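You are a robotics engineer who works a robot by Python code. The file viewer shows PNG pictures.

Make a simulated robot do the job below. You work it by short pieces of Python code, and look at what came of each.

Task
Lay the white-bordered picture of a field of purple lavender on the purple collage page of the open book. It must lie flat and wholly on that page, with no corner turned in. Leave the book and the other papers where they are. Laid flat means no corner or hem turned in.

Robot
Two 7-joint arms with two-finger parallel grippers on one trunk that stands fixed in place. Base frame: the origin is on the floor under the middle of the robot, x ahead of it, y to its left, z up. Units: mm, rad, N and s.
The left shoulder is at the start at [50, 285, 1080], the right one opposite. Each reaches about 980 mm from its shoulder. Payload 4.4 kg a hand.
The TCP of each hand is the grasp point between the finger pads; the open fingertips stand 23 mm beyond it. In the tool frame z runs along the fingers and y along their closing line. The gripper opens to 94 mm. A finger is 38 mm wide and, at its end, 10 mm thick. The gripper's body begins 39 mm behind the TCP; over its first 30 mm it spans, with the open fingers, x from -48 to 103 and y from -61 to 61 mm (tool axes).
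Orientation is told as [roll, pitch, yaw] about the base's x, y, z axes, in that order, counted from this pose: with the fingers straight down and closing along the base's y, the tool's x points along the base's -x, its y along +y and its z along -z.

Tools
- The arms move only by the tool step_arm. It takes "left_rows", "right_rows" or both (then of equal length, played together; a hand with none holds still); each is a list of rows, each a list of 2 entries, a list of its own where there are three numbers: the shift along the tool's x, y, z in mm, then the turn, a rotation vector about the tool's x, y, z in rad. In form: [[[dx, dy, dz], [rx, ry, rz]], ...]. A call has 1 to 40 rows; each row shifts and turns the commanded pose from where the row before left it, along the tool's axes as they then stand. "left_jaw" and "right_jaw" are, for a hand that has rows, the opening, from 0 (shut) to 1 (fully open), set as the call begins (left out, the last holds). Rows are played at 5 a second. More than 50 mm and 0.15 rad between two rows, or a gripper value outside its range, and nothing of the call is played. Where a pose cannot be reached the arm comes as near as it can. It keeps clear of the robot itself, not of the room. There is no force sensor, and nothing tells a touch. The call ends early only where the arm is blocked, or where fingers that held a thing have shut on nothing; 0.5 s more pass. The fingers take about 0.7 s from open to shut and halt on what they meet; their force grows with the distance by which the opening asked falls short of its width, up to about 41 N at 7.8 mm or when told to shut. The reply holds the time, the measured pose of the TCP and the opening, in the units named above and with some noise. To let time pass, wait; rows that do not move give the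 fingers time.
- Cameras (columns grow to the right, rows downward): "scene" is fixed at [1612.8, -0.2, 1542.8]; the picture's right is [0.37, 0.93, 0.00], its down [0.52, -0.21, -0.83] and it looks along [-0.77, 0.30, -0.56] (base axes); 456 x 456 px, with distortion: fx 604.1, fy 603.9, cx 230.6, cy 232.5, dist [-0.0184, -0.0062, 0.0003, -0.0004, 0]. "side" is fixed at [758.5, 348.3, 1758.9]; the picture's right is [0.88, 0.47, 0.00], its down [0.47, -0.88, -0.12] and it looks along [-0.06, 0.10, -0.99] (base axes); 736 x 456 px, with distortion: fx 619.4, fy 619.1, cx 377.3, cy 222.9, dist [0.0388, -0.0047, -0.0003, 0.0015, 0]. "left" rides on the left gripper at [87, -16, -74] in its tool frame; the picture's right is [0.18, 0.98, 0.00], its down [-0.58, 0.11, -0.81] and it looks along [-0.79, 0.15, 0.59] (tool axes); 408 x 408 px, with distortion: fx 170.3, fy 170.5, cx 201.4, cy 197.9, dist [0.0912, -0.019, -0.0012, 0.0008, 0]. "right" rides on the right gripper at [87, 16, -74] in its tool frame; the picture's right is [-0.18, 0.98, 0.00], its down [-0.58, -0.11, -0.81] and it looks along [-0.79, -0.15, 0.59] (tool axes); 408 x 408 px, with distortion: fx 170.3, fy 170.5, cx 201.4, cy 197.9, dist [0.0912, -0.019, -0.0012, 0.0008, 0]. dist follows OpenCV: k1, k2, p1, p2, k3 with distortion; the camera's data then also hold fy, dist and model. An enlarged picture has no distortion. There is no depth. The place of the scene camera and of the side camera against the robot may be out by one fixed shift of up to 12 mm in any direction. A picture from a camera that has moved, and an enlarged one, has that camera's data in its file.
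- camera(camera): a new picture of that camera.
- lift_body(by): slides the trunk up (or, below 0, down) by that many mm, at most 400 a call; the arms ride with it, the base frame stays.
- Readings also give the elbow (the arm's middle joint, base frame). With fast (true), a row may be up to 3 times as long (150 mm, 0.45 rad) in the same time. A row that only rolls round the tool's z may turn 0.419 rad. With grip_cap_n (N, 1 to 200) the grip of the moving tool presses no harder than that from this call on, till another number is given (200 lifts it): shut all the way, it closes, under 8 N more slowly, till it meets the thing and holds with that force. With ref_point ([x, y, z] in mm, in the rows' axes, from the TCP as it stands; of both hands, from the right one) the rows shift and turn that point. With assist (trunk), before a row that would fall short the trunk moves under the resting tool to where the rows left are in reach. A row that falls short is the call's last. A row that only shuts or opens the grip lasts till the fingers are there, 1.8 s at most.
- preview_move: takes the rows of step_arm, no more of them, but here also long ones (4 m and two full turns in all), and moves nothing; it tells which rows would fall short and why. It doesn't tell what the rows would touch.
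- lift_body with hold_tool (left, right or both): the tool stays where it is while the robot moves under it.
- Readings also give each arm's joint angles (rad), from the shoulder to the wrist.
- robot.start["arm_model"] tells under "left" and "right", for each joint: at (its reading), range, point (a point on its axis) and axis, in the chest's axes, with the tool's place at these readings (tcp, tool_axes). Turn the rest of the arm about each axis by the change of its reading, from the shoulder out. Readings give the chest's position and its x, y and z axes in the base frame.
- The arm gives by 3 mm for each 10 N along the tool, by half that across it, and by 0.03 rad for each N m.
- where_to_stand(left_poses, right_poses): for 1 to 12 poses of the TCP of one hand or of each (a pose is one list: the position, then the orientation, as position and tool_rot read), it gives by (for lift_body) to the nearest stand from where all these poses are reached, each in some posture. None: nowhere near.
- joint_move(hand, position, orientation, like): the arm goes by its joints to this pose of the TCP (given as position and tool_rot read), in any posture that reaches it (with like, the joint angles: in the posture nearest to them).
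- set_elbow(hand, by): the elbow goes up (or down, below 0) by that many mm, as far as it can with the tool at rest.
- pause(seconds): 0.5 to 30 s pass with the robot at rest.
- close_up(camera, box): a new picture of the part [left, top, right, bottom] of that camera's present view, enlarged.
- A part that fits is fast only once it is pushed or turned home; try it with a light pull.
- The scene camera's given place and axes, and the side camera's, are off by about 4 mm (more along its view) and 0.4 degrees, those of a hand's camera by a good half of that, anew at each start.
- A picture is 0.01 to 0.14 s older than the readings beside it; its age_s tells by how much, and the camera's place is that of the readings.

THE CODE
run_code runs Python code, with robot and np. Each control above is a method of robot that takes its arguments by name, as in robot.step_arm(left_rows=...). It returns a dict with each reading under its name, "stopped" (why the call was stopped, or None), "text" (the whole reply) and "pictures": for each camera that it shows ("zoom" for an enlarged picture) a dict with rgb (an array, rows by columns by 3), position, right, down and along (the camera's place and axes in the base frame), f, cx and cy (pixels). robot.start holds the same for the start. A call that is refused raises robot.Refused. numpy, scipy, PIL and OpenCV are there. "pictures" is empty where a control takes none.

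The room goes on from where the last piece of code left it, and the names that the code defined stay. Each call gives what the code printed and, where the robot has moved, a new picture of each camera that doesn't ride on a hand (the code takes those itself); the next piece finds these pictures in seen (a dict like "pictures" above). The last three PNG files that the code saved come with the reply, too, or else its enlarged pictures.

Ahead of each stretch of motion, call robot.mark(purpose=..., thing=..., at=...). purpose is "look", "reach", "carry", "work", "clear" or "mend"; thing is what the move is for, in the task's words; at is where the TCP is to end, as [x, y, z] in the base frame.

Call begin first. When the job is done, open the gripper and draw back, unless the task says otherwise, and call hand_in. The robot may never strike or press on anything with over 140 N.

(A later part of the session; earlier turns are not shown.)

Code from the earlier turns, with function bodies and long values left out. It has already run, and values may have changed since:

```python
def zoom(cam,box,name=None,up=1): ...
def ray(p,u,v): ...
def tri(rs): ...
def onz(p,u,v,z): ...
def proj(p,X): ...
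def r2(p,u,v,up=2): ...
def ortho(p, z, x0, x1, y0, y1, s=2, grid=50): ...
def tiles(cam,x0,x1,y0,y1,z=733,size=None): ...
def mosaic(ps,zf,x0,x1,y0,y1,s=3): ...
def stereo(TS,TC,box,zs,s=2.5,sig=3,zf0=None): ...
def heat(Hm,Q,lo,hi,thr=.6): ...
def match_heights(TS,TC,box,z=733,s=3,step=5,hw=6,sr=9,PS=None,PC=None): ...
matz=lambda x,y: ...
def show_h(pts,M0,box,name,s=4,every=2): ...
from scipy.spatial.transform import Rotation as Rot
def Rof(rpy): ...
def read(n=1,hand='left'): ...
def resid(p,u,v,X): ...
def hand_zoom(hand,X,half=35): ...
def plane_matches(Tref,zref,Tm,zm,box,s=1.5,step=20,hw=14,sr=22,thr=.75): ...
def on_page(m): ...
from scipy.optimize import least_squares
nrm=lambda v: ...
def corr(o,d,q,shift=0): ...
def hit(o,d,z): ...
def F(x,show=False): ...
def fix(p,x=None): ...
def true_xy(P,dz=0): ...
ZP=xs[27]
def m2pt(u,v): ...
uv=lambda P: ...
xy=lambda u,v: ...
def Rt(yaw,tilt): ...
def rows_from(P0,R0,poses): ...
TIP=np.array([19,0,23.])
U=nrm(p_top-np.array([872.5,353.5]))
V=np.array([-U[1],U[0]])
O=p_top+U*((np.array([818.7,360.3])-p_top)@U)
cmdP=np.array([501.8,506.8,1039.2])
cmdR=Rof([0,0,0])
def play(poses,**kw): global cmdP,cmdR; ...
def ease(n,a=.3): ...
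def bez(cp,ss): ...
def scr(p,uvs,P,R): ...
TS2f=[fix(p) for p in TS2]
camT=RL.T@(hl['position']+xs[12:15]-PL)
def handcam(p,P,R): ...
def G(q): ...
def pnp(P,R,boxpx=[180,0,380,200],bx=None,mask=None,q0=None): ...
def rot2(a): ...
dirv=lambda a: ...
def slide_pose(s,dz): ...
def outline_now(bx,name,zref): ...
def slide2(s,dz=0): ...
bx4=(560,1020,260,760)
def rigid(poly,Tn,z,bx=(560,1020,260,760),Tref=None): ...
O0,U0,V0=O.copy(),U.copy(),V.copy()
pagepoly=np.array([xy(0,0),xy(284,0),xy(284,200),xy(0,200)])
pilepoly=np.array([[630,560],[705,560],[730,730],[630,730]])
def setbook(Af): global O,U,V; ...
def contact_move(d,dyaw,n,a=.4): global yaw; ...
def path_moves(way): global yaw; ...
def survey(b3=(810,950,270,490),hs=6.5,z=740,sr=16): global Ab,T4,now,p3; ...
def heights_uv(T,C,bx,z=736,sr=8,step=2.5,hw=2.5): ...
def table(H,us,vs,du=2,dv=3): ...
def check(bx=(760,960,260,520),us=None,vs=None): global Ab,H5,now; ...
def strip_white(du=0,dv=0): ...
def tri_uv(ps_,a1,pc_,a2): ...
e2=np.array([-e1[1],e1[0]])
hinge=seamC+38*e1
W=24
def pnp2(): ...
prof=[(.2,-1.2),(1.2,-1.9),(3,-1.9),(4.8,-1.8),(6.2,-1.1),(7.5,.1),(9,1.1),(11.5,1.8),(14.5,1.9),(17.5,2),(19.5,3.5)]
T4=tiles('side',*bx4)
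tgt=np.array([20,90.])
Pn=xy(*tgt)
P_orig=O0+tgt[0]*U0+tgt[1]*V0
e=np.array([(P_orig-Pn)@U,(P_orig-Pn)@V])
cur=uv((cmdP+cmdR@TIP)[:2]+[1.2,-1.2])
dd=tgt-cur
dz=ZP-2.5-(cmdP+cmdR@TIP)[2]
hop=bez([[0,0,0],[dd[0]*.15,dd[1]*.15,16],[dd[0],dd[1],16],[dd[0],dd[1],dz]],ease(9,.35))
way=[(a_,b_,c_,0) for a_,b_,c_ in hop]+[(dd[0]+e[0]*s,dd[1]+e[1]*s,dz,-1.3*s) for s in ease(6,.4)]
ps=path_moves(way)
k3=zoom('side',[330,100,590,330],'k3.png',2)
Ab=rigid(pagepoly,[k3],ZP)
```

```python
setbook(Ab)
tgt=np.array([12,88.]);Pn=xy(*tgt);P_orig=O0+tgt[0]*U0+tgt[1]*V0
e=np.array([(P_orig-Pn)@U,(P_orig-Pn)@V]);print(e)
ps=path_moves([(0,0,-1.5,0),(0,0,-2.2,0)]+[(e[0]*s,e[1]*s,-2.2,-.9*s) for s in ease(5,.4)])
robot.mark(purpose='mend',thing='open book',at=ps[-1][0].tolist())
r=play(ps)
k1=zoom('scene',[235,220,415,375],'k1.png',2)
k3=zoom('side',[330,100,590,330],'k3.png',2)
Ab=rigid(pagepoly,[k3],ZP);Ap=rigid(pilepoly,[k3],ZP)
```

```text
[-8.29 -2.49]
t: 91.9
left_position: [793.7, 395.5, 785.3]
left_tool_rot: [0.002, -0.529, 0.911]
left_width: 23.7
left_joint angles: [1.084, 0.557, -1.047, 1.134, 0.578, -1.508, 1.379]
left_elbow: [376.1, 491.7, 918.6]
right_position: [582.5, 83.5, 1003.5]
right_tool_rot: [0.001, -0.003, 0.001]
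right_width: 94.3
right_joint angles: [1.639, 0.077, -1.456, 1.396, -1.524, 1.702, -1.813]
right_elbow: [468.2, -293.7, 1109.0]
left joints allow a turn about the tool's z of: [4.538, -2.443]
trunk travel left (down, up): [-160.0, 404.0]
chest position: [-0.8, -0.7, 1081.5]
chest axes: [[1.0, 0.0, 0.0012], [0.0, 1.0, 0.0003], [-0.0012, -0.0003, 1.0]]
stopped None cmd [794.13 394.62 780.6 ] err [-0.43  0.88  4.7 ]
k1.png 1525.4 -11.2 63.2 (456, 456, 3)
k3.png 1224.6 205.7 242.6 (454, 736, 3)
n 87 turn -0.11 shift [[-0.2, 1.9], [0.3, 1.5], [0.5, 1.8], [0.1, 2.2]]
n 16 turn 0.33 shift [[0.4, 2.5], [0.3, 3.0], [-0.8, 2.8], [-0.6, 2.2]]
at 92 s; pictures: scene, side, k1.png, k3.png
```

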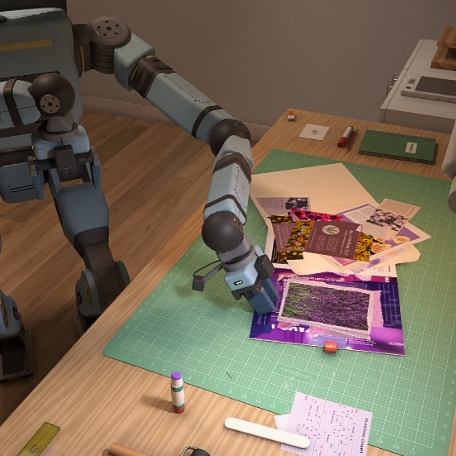

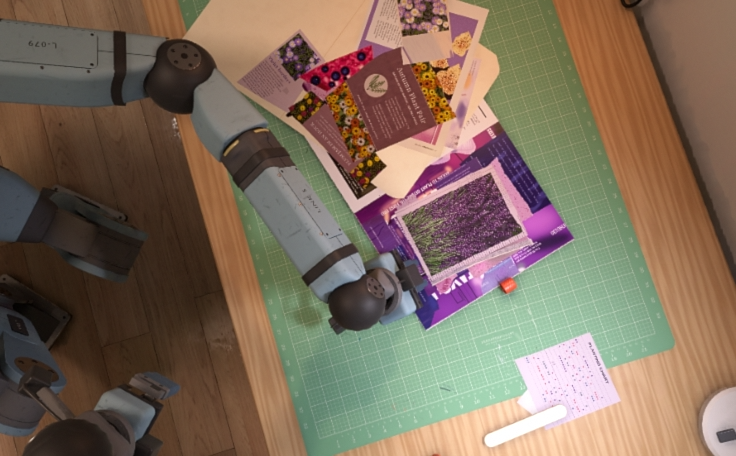

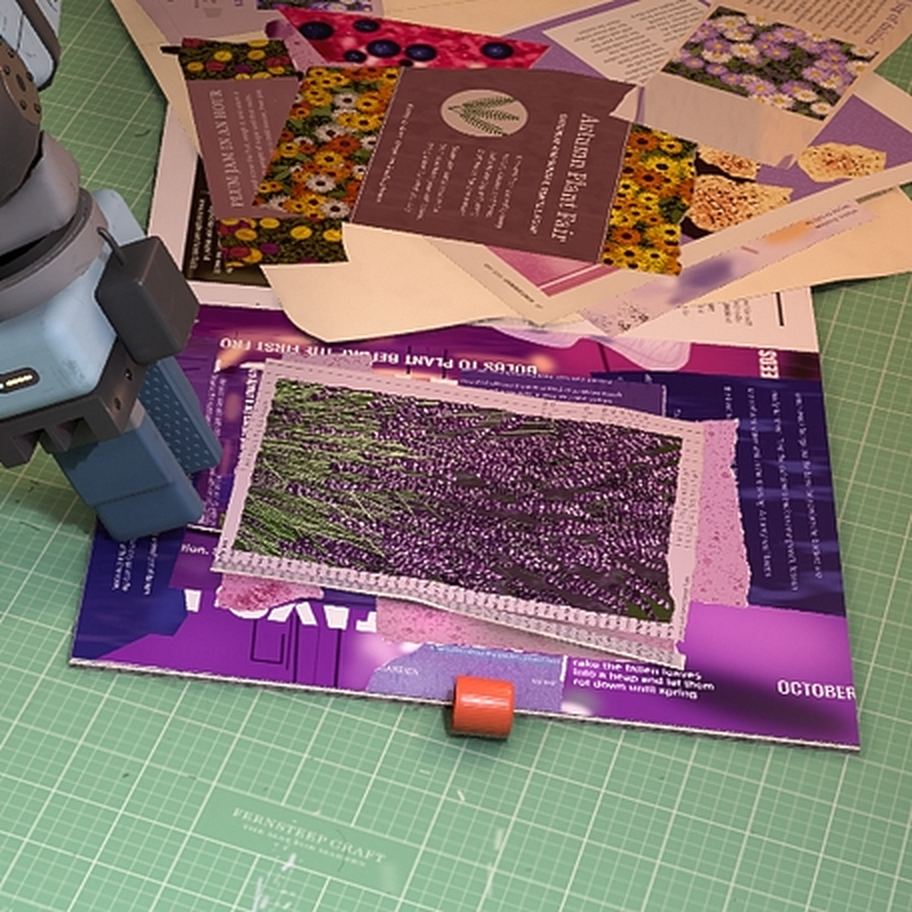

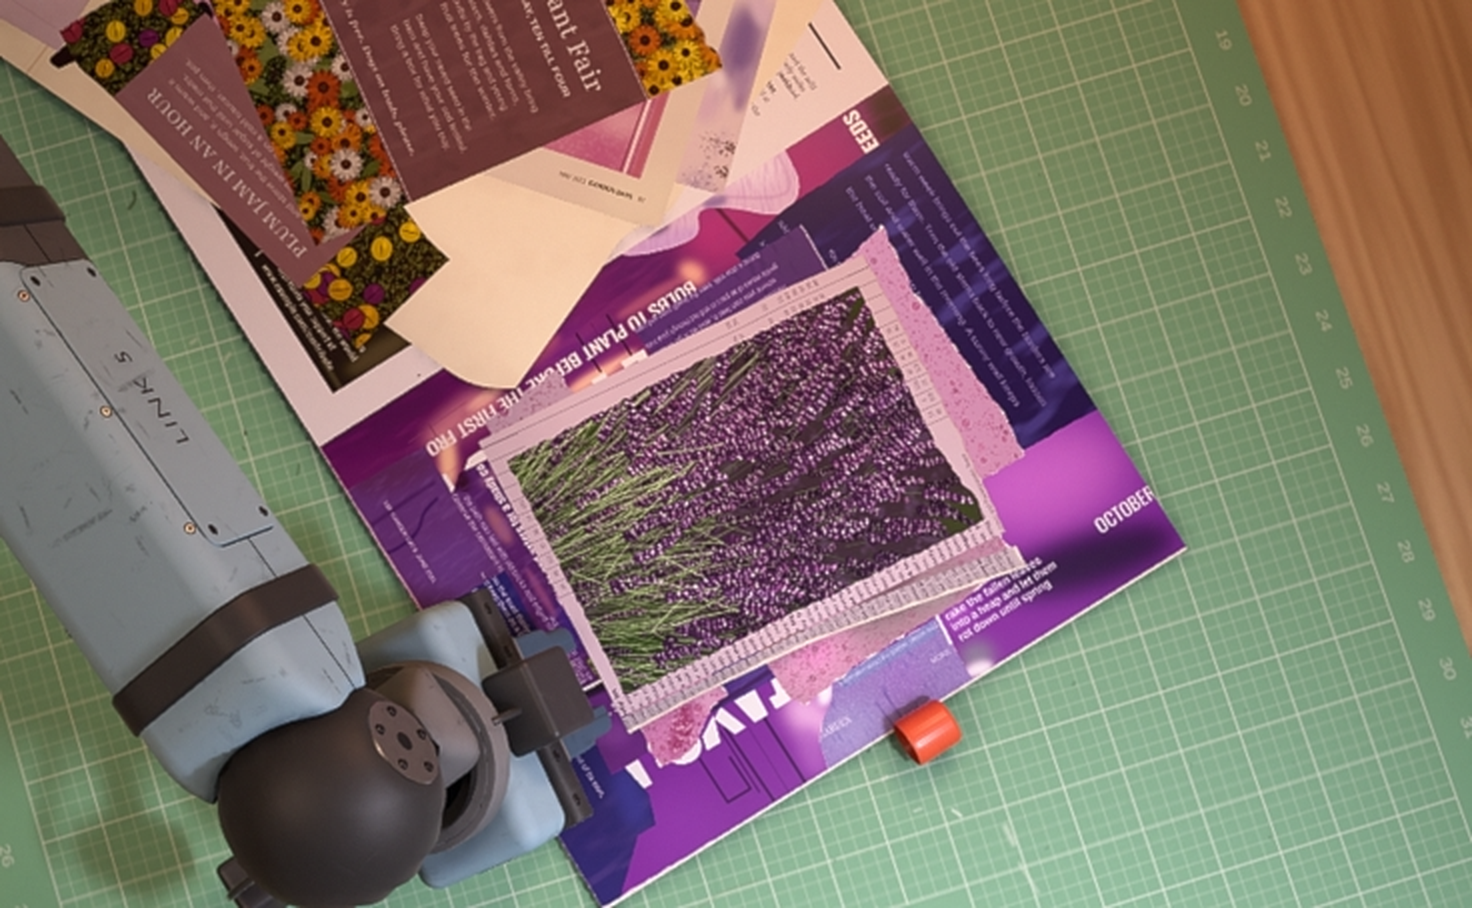

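```python
Pe=np.array([640,385,940.]);Re=Rt(30,15)
robot.mark(purpose='clear',thing='white-bordered picture of purple lavender',at=Pe.tolist())
r=play([(cmdP+[0,0,5],cmdR),(cmdP+[-1,0,18],cmdR)])
ss=ease(8,.35);Ps=bez([cmdP,cmdP+[-20,0,80],Pe],ss);rv=Rot.from_matrix(cmdR.T@Re).as_rotvec()
r=play([(P,cmdR@Rot.from_rotvec(rv*s).as_matrix()) for P,s in zip(Ps,ss)],left_jaw=1)
T4=tiles('side',*bx4);Ab=rigid(pagepoly,T4,ZP);setbook(Ab);Ap=rigid(pilepoly,T4,ZP)
now=outline_now((660,1010,330,710),'n.png',ZP)
bx=(700,970,370,660)
H5=heights_uv(tiles('side',*bx),tiles('scene',*bx),bx,hw=3,step=4)
table(H5,list(range(30,250,10)),range(20,210,10),du=4,dv=4)
k1=zoom('scene',[240,230,415,375],'k1.png',2)
```

```text
t: 92.6
left_position: [790.7, 393.8, 799.1]
left_tool_rot: [0.003, -0.524, 0.909]
left_width: 23.7
left_joint angles: [1.093, 0.564, -1.037, 1.157, 0.586, -1.534, 1.372]
left_elbow: [378.6, 496.0, 920.0]
right_position: [583.1, 83.6, 1003.4]
right_tool_rot: [0.001, -0.001, 0.001]
right_width: 94.3
right_joint angles: [1.639, 0.077, -1.456, 1.396, -1.524, 1.702, -1.813]
right_elbow: [468.2, -293.7, 1109.0]
left joints allow a turn about the tool's z of: [4.538, -2.443]
trunk travel left (down, up): [-160.0, 404.0]
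chest position: [-0.3, -0.6, 1081.4]
chest axes: [[1.0, 0.0, 0.0005], [0.0, 1.0, 0.0001], [-0.0005, -0.0001, 1.0]]
stopped None cmd [793.13 394.62 798.6 ] err [-2.43 -0.82  0.5 ]
t: 94.6
left_position: [639.0, 383.7, 941.7]
left_tool_rot: [0.003, -0.265, 0.523]
left_width: 93.8
left_joint angles: [1.093, 0.869, -0.873, 1.745, 1.051, -1.834, 1.164]
left_elbow: [307.7, 598.5, 963.5]
right_position: [585.0, 82.8, 1002.3]
right_tool_rot: [0.001, -0.001, 0.001]
right_width: 94.3
right_joint angles: [1.639, 0.077, -1.456, 1.396, -1.524, 1.702, -1.813]
right_elbow: [468.2, -293.7, 1109.0]
left joints allow a turn about the tool's z of: [4.189, -1.92]
trunk travel left (down, up): [-160.0, 404.0]
chest position: [0.8, -0.4, 1080.0]
chest axes: [[1.0, 0.0001, -0.0001], [-0.0001, 1.0, 0.0], [0.0001, 0.0, 1.0]]
stopped None cmd [640. 385. 940.] err [-1.  -1.3  1.7]
n 555 turn -0.2 shift [[-0.1, 1.0], [0.8, 0.5], [1.2, 1.1], [0.3, 1.6]]
n 221 turn 0.29 shift [[0.4, 2.3], [0.4, 2.7], [-0.4, 2.9], [-0.5, 2.4]]
n 4366 turn 6.570433445130852 scale 1.0006491792741596
[[237.0, 174.3], [224.3, 45.3], [224.7, 37.6], [223.4, 28.7], [47.0, 55.9], [57.8, 190.6]]
v\u    30   40   50   60   70   80   90  100  110  120  130  140  150  160  170  180  190  200  210  220  230  240
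  20    .    .    .  3.8  4.1  4.6  3.2  4.0  3.8  3.8  3.8  3.8  3.9  3.9  3.9  3.9  3.9  3.9  3.9  3.9  3.9  3.9
  30    .  3.7  3.8  3.8  3.9  3.8  3.8  3.8  3.8  3.8  3.8  3.8  3.9  3.9  3.9  3.9  3.9  3.9  3.9  4.6  3.9    .
  40  3.8  3.7  3.8  3.8  3.8  3.8  3.9  3.9  3.8  3.8  3.9  3.9  3.9  5.1    .  5.3  4.9  4.8  4.5  4.1  4.1    .
  50  3.8  3.8  3.8  3.8  3.8  3.8  3.8  4.6  5.8  6.7    .  4.7  4.3  4.2  4.1  4.2  4.2  4.2  4.2  4.3  4.2    .
  60  3.8  3.7  4.7  4.6  4.7  4.5  4.6  4.6  4.8  5.1  5.2  4.7  4.4  4.2  4.2  4.2  4.2  4.2  4.3  4.3  4.3    .
  70  3.7  3.7  4.0  4.1  4.2  4.3  4.3  4.3  4.3  4.4  4.9  4.9  4.6  4.4  4.3  4.3  4.3  4.3  4.3  4.3  4.0  4.0
  80  3.7  3.8  3.8  4.0  4.1  4.1  4.1  4.1  4.0  4.3  4.7  4.8  4.7  4.5  4.4  4.3  4.3  4.3  4.3  4.4  4.0  4.0
  90  3.7  3.7  3.8  4.1  4.1  4.1  4.1  4.0  4.1  4.2  4.6  4.6  4.6  4.6  4.4  4.3  4.2  4.2  4.2  4.2  4.1  4.0
 100  3.7  3.8  3.8  4.0  4.0  4.0  4.0  4.0  4.1  4.2  4.5  4.6  4.6  4.5  4.3  4.3  4.2  4.3  4.3  4.3  4.4  4.0
 110  3.7  3.8  3.8  4.0  4.0  4.0  4.0  4.0  4.1  4.2  4.3  4.5  4.5  4.4  4.3  4.2  4.3  4.5  4.9  4.9  4.7  3.9
 120  3.7  3.7  3.8  4.0  4.0  4.0  4.0  4.0  4.1  4.2  4.3  4.4  4.4  4.3  4.3  4.2  4.8  5.4  5.6  5.6  5.6  3.9
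 130  3.7  3.7  3.7  3.9  4.0  4.0  4.0  4.0  4.0  4.2  4.2  4.3  4.3  4.3  4.2  4.3  4.7  5.7  5.7  5.7  5.6  3.9
 140  3.7  3.7  3.7  4.0  4.0  4.0  4.0  4.0  4.1  4.1  4.2  4.2  4.3  4.2  4.2  4.3  4.8  5.6  5.6  5.1  5.0  3.9
 150  3.7  3.7  3.7  3.9  4.0  4.0  4.0  4.0  4.0  4.1  4.2  4.2  4.2  4.2  4.1  4.3  5.1  5.5    .  4.9  4.8    .
 160  3.6  3.7  3.7  3.9  4.0  4.0  4.0  4.0  4.0  4.1  4.1  4.2  4.1  4.1  4.1  4.4  5.0  5.5  5.3    .  4.4    .
 170  3.7  3.7  3.8  3.9  4.0  4.0  3.9  4.0  4.0  4.0  4.1  4.1  4.1  4.1  4.1  4.4  5.1  5.6  5.2  4.6  3.9    .
 180  3.7  3.7  3.7  3.9  4.0  4.0  4.0  4.0  4.0  4.0  3.8  4.0  4.0  4.1  4.0  4.2  5.0    .  5.3  4.6  4.0  4.0
 190    .    .  3.7  3.9  3.9  3.9  3.9  3.7  3.7  3.8  3.8  3.8  3.8  3.8  3.8  3.8    .    .    .    .    .  3.8
 200    .    .    .  3.7  3.7  3.8  3.6  3.6  3.6  3.7  3.7  3.7  3.8  3.8  3.8  3.8  3.8    .    .    .    .    .
k1.png 1568.5 -24.4 45.5 (456, 456, 3)
at 95 s; pictures: scene, side, n.png, k1.png
```

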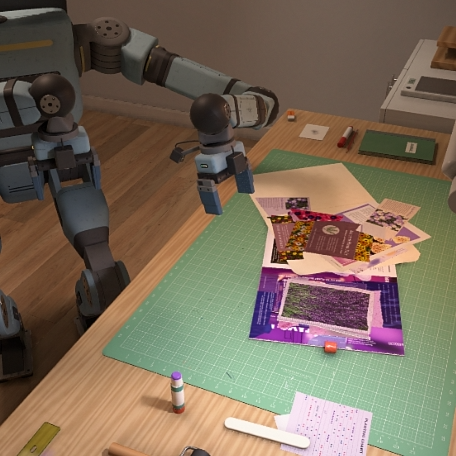

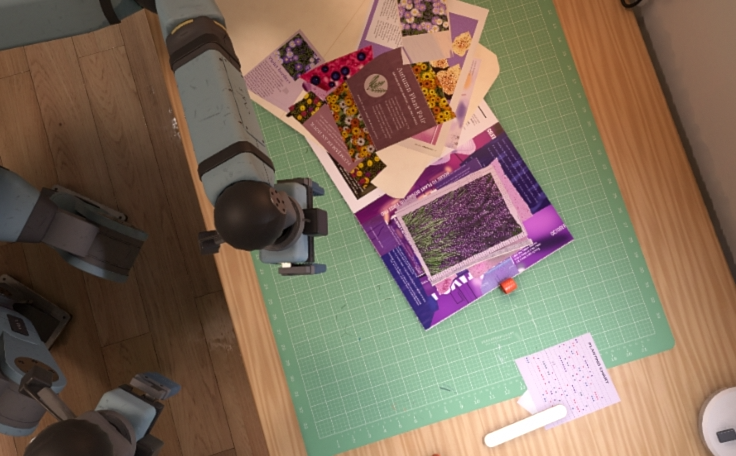

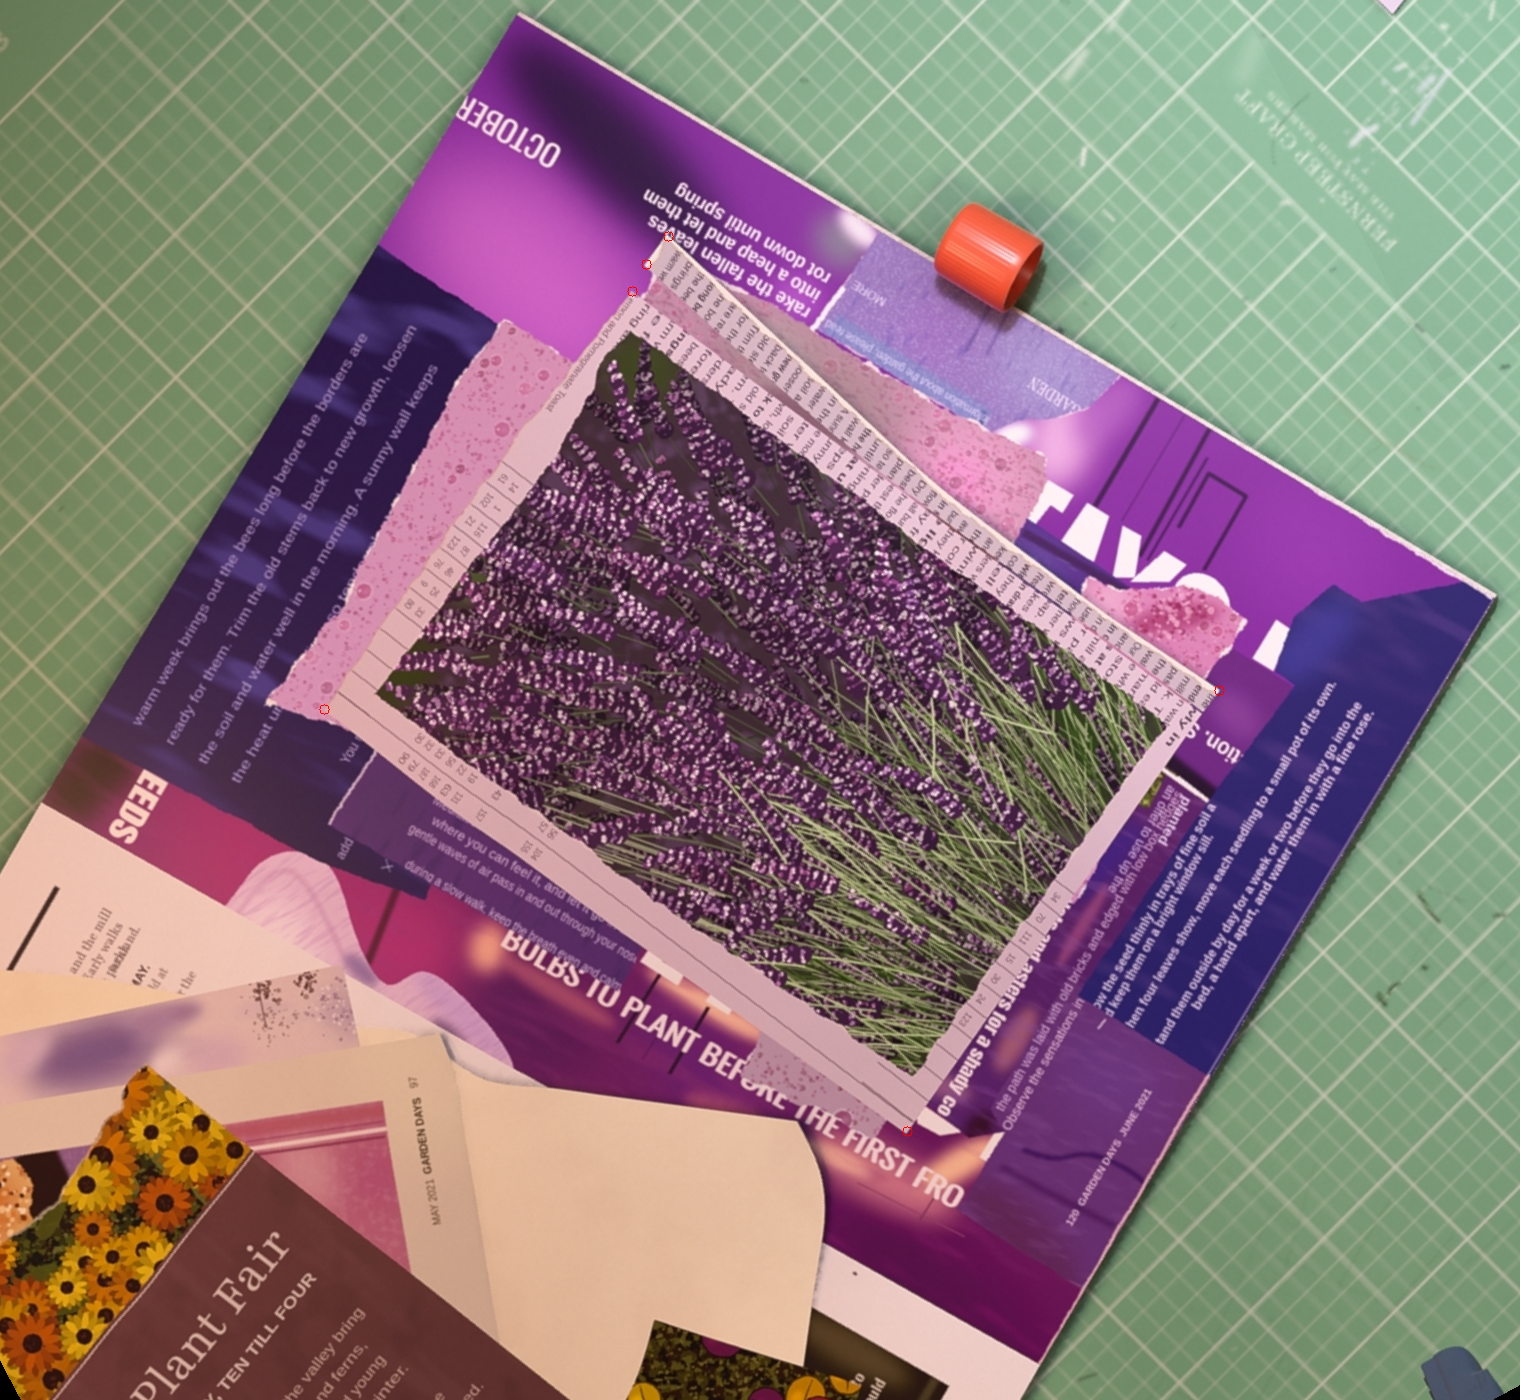

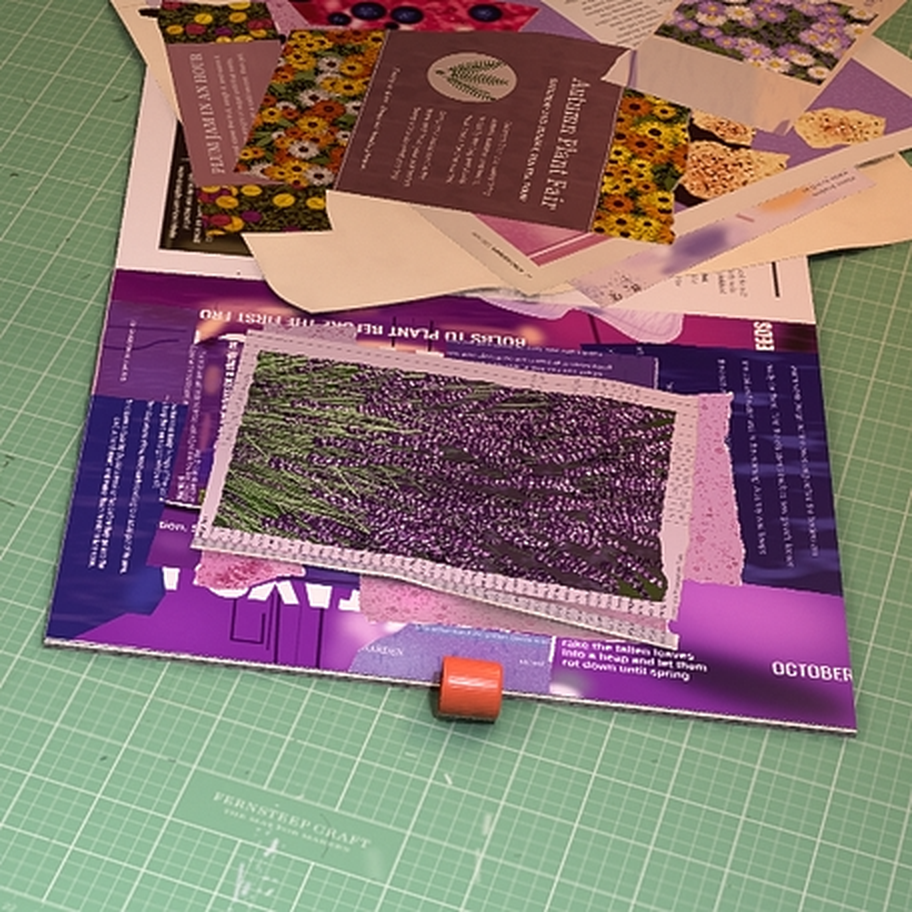

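Request:
hand_in()

```text
Handed in.
```

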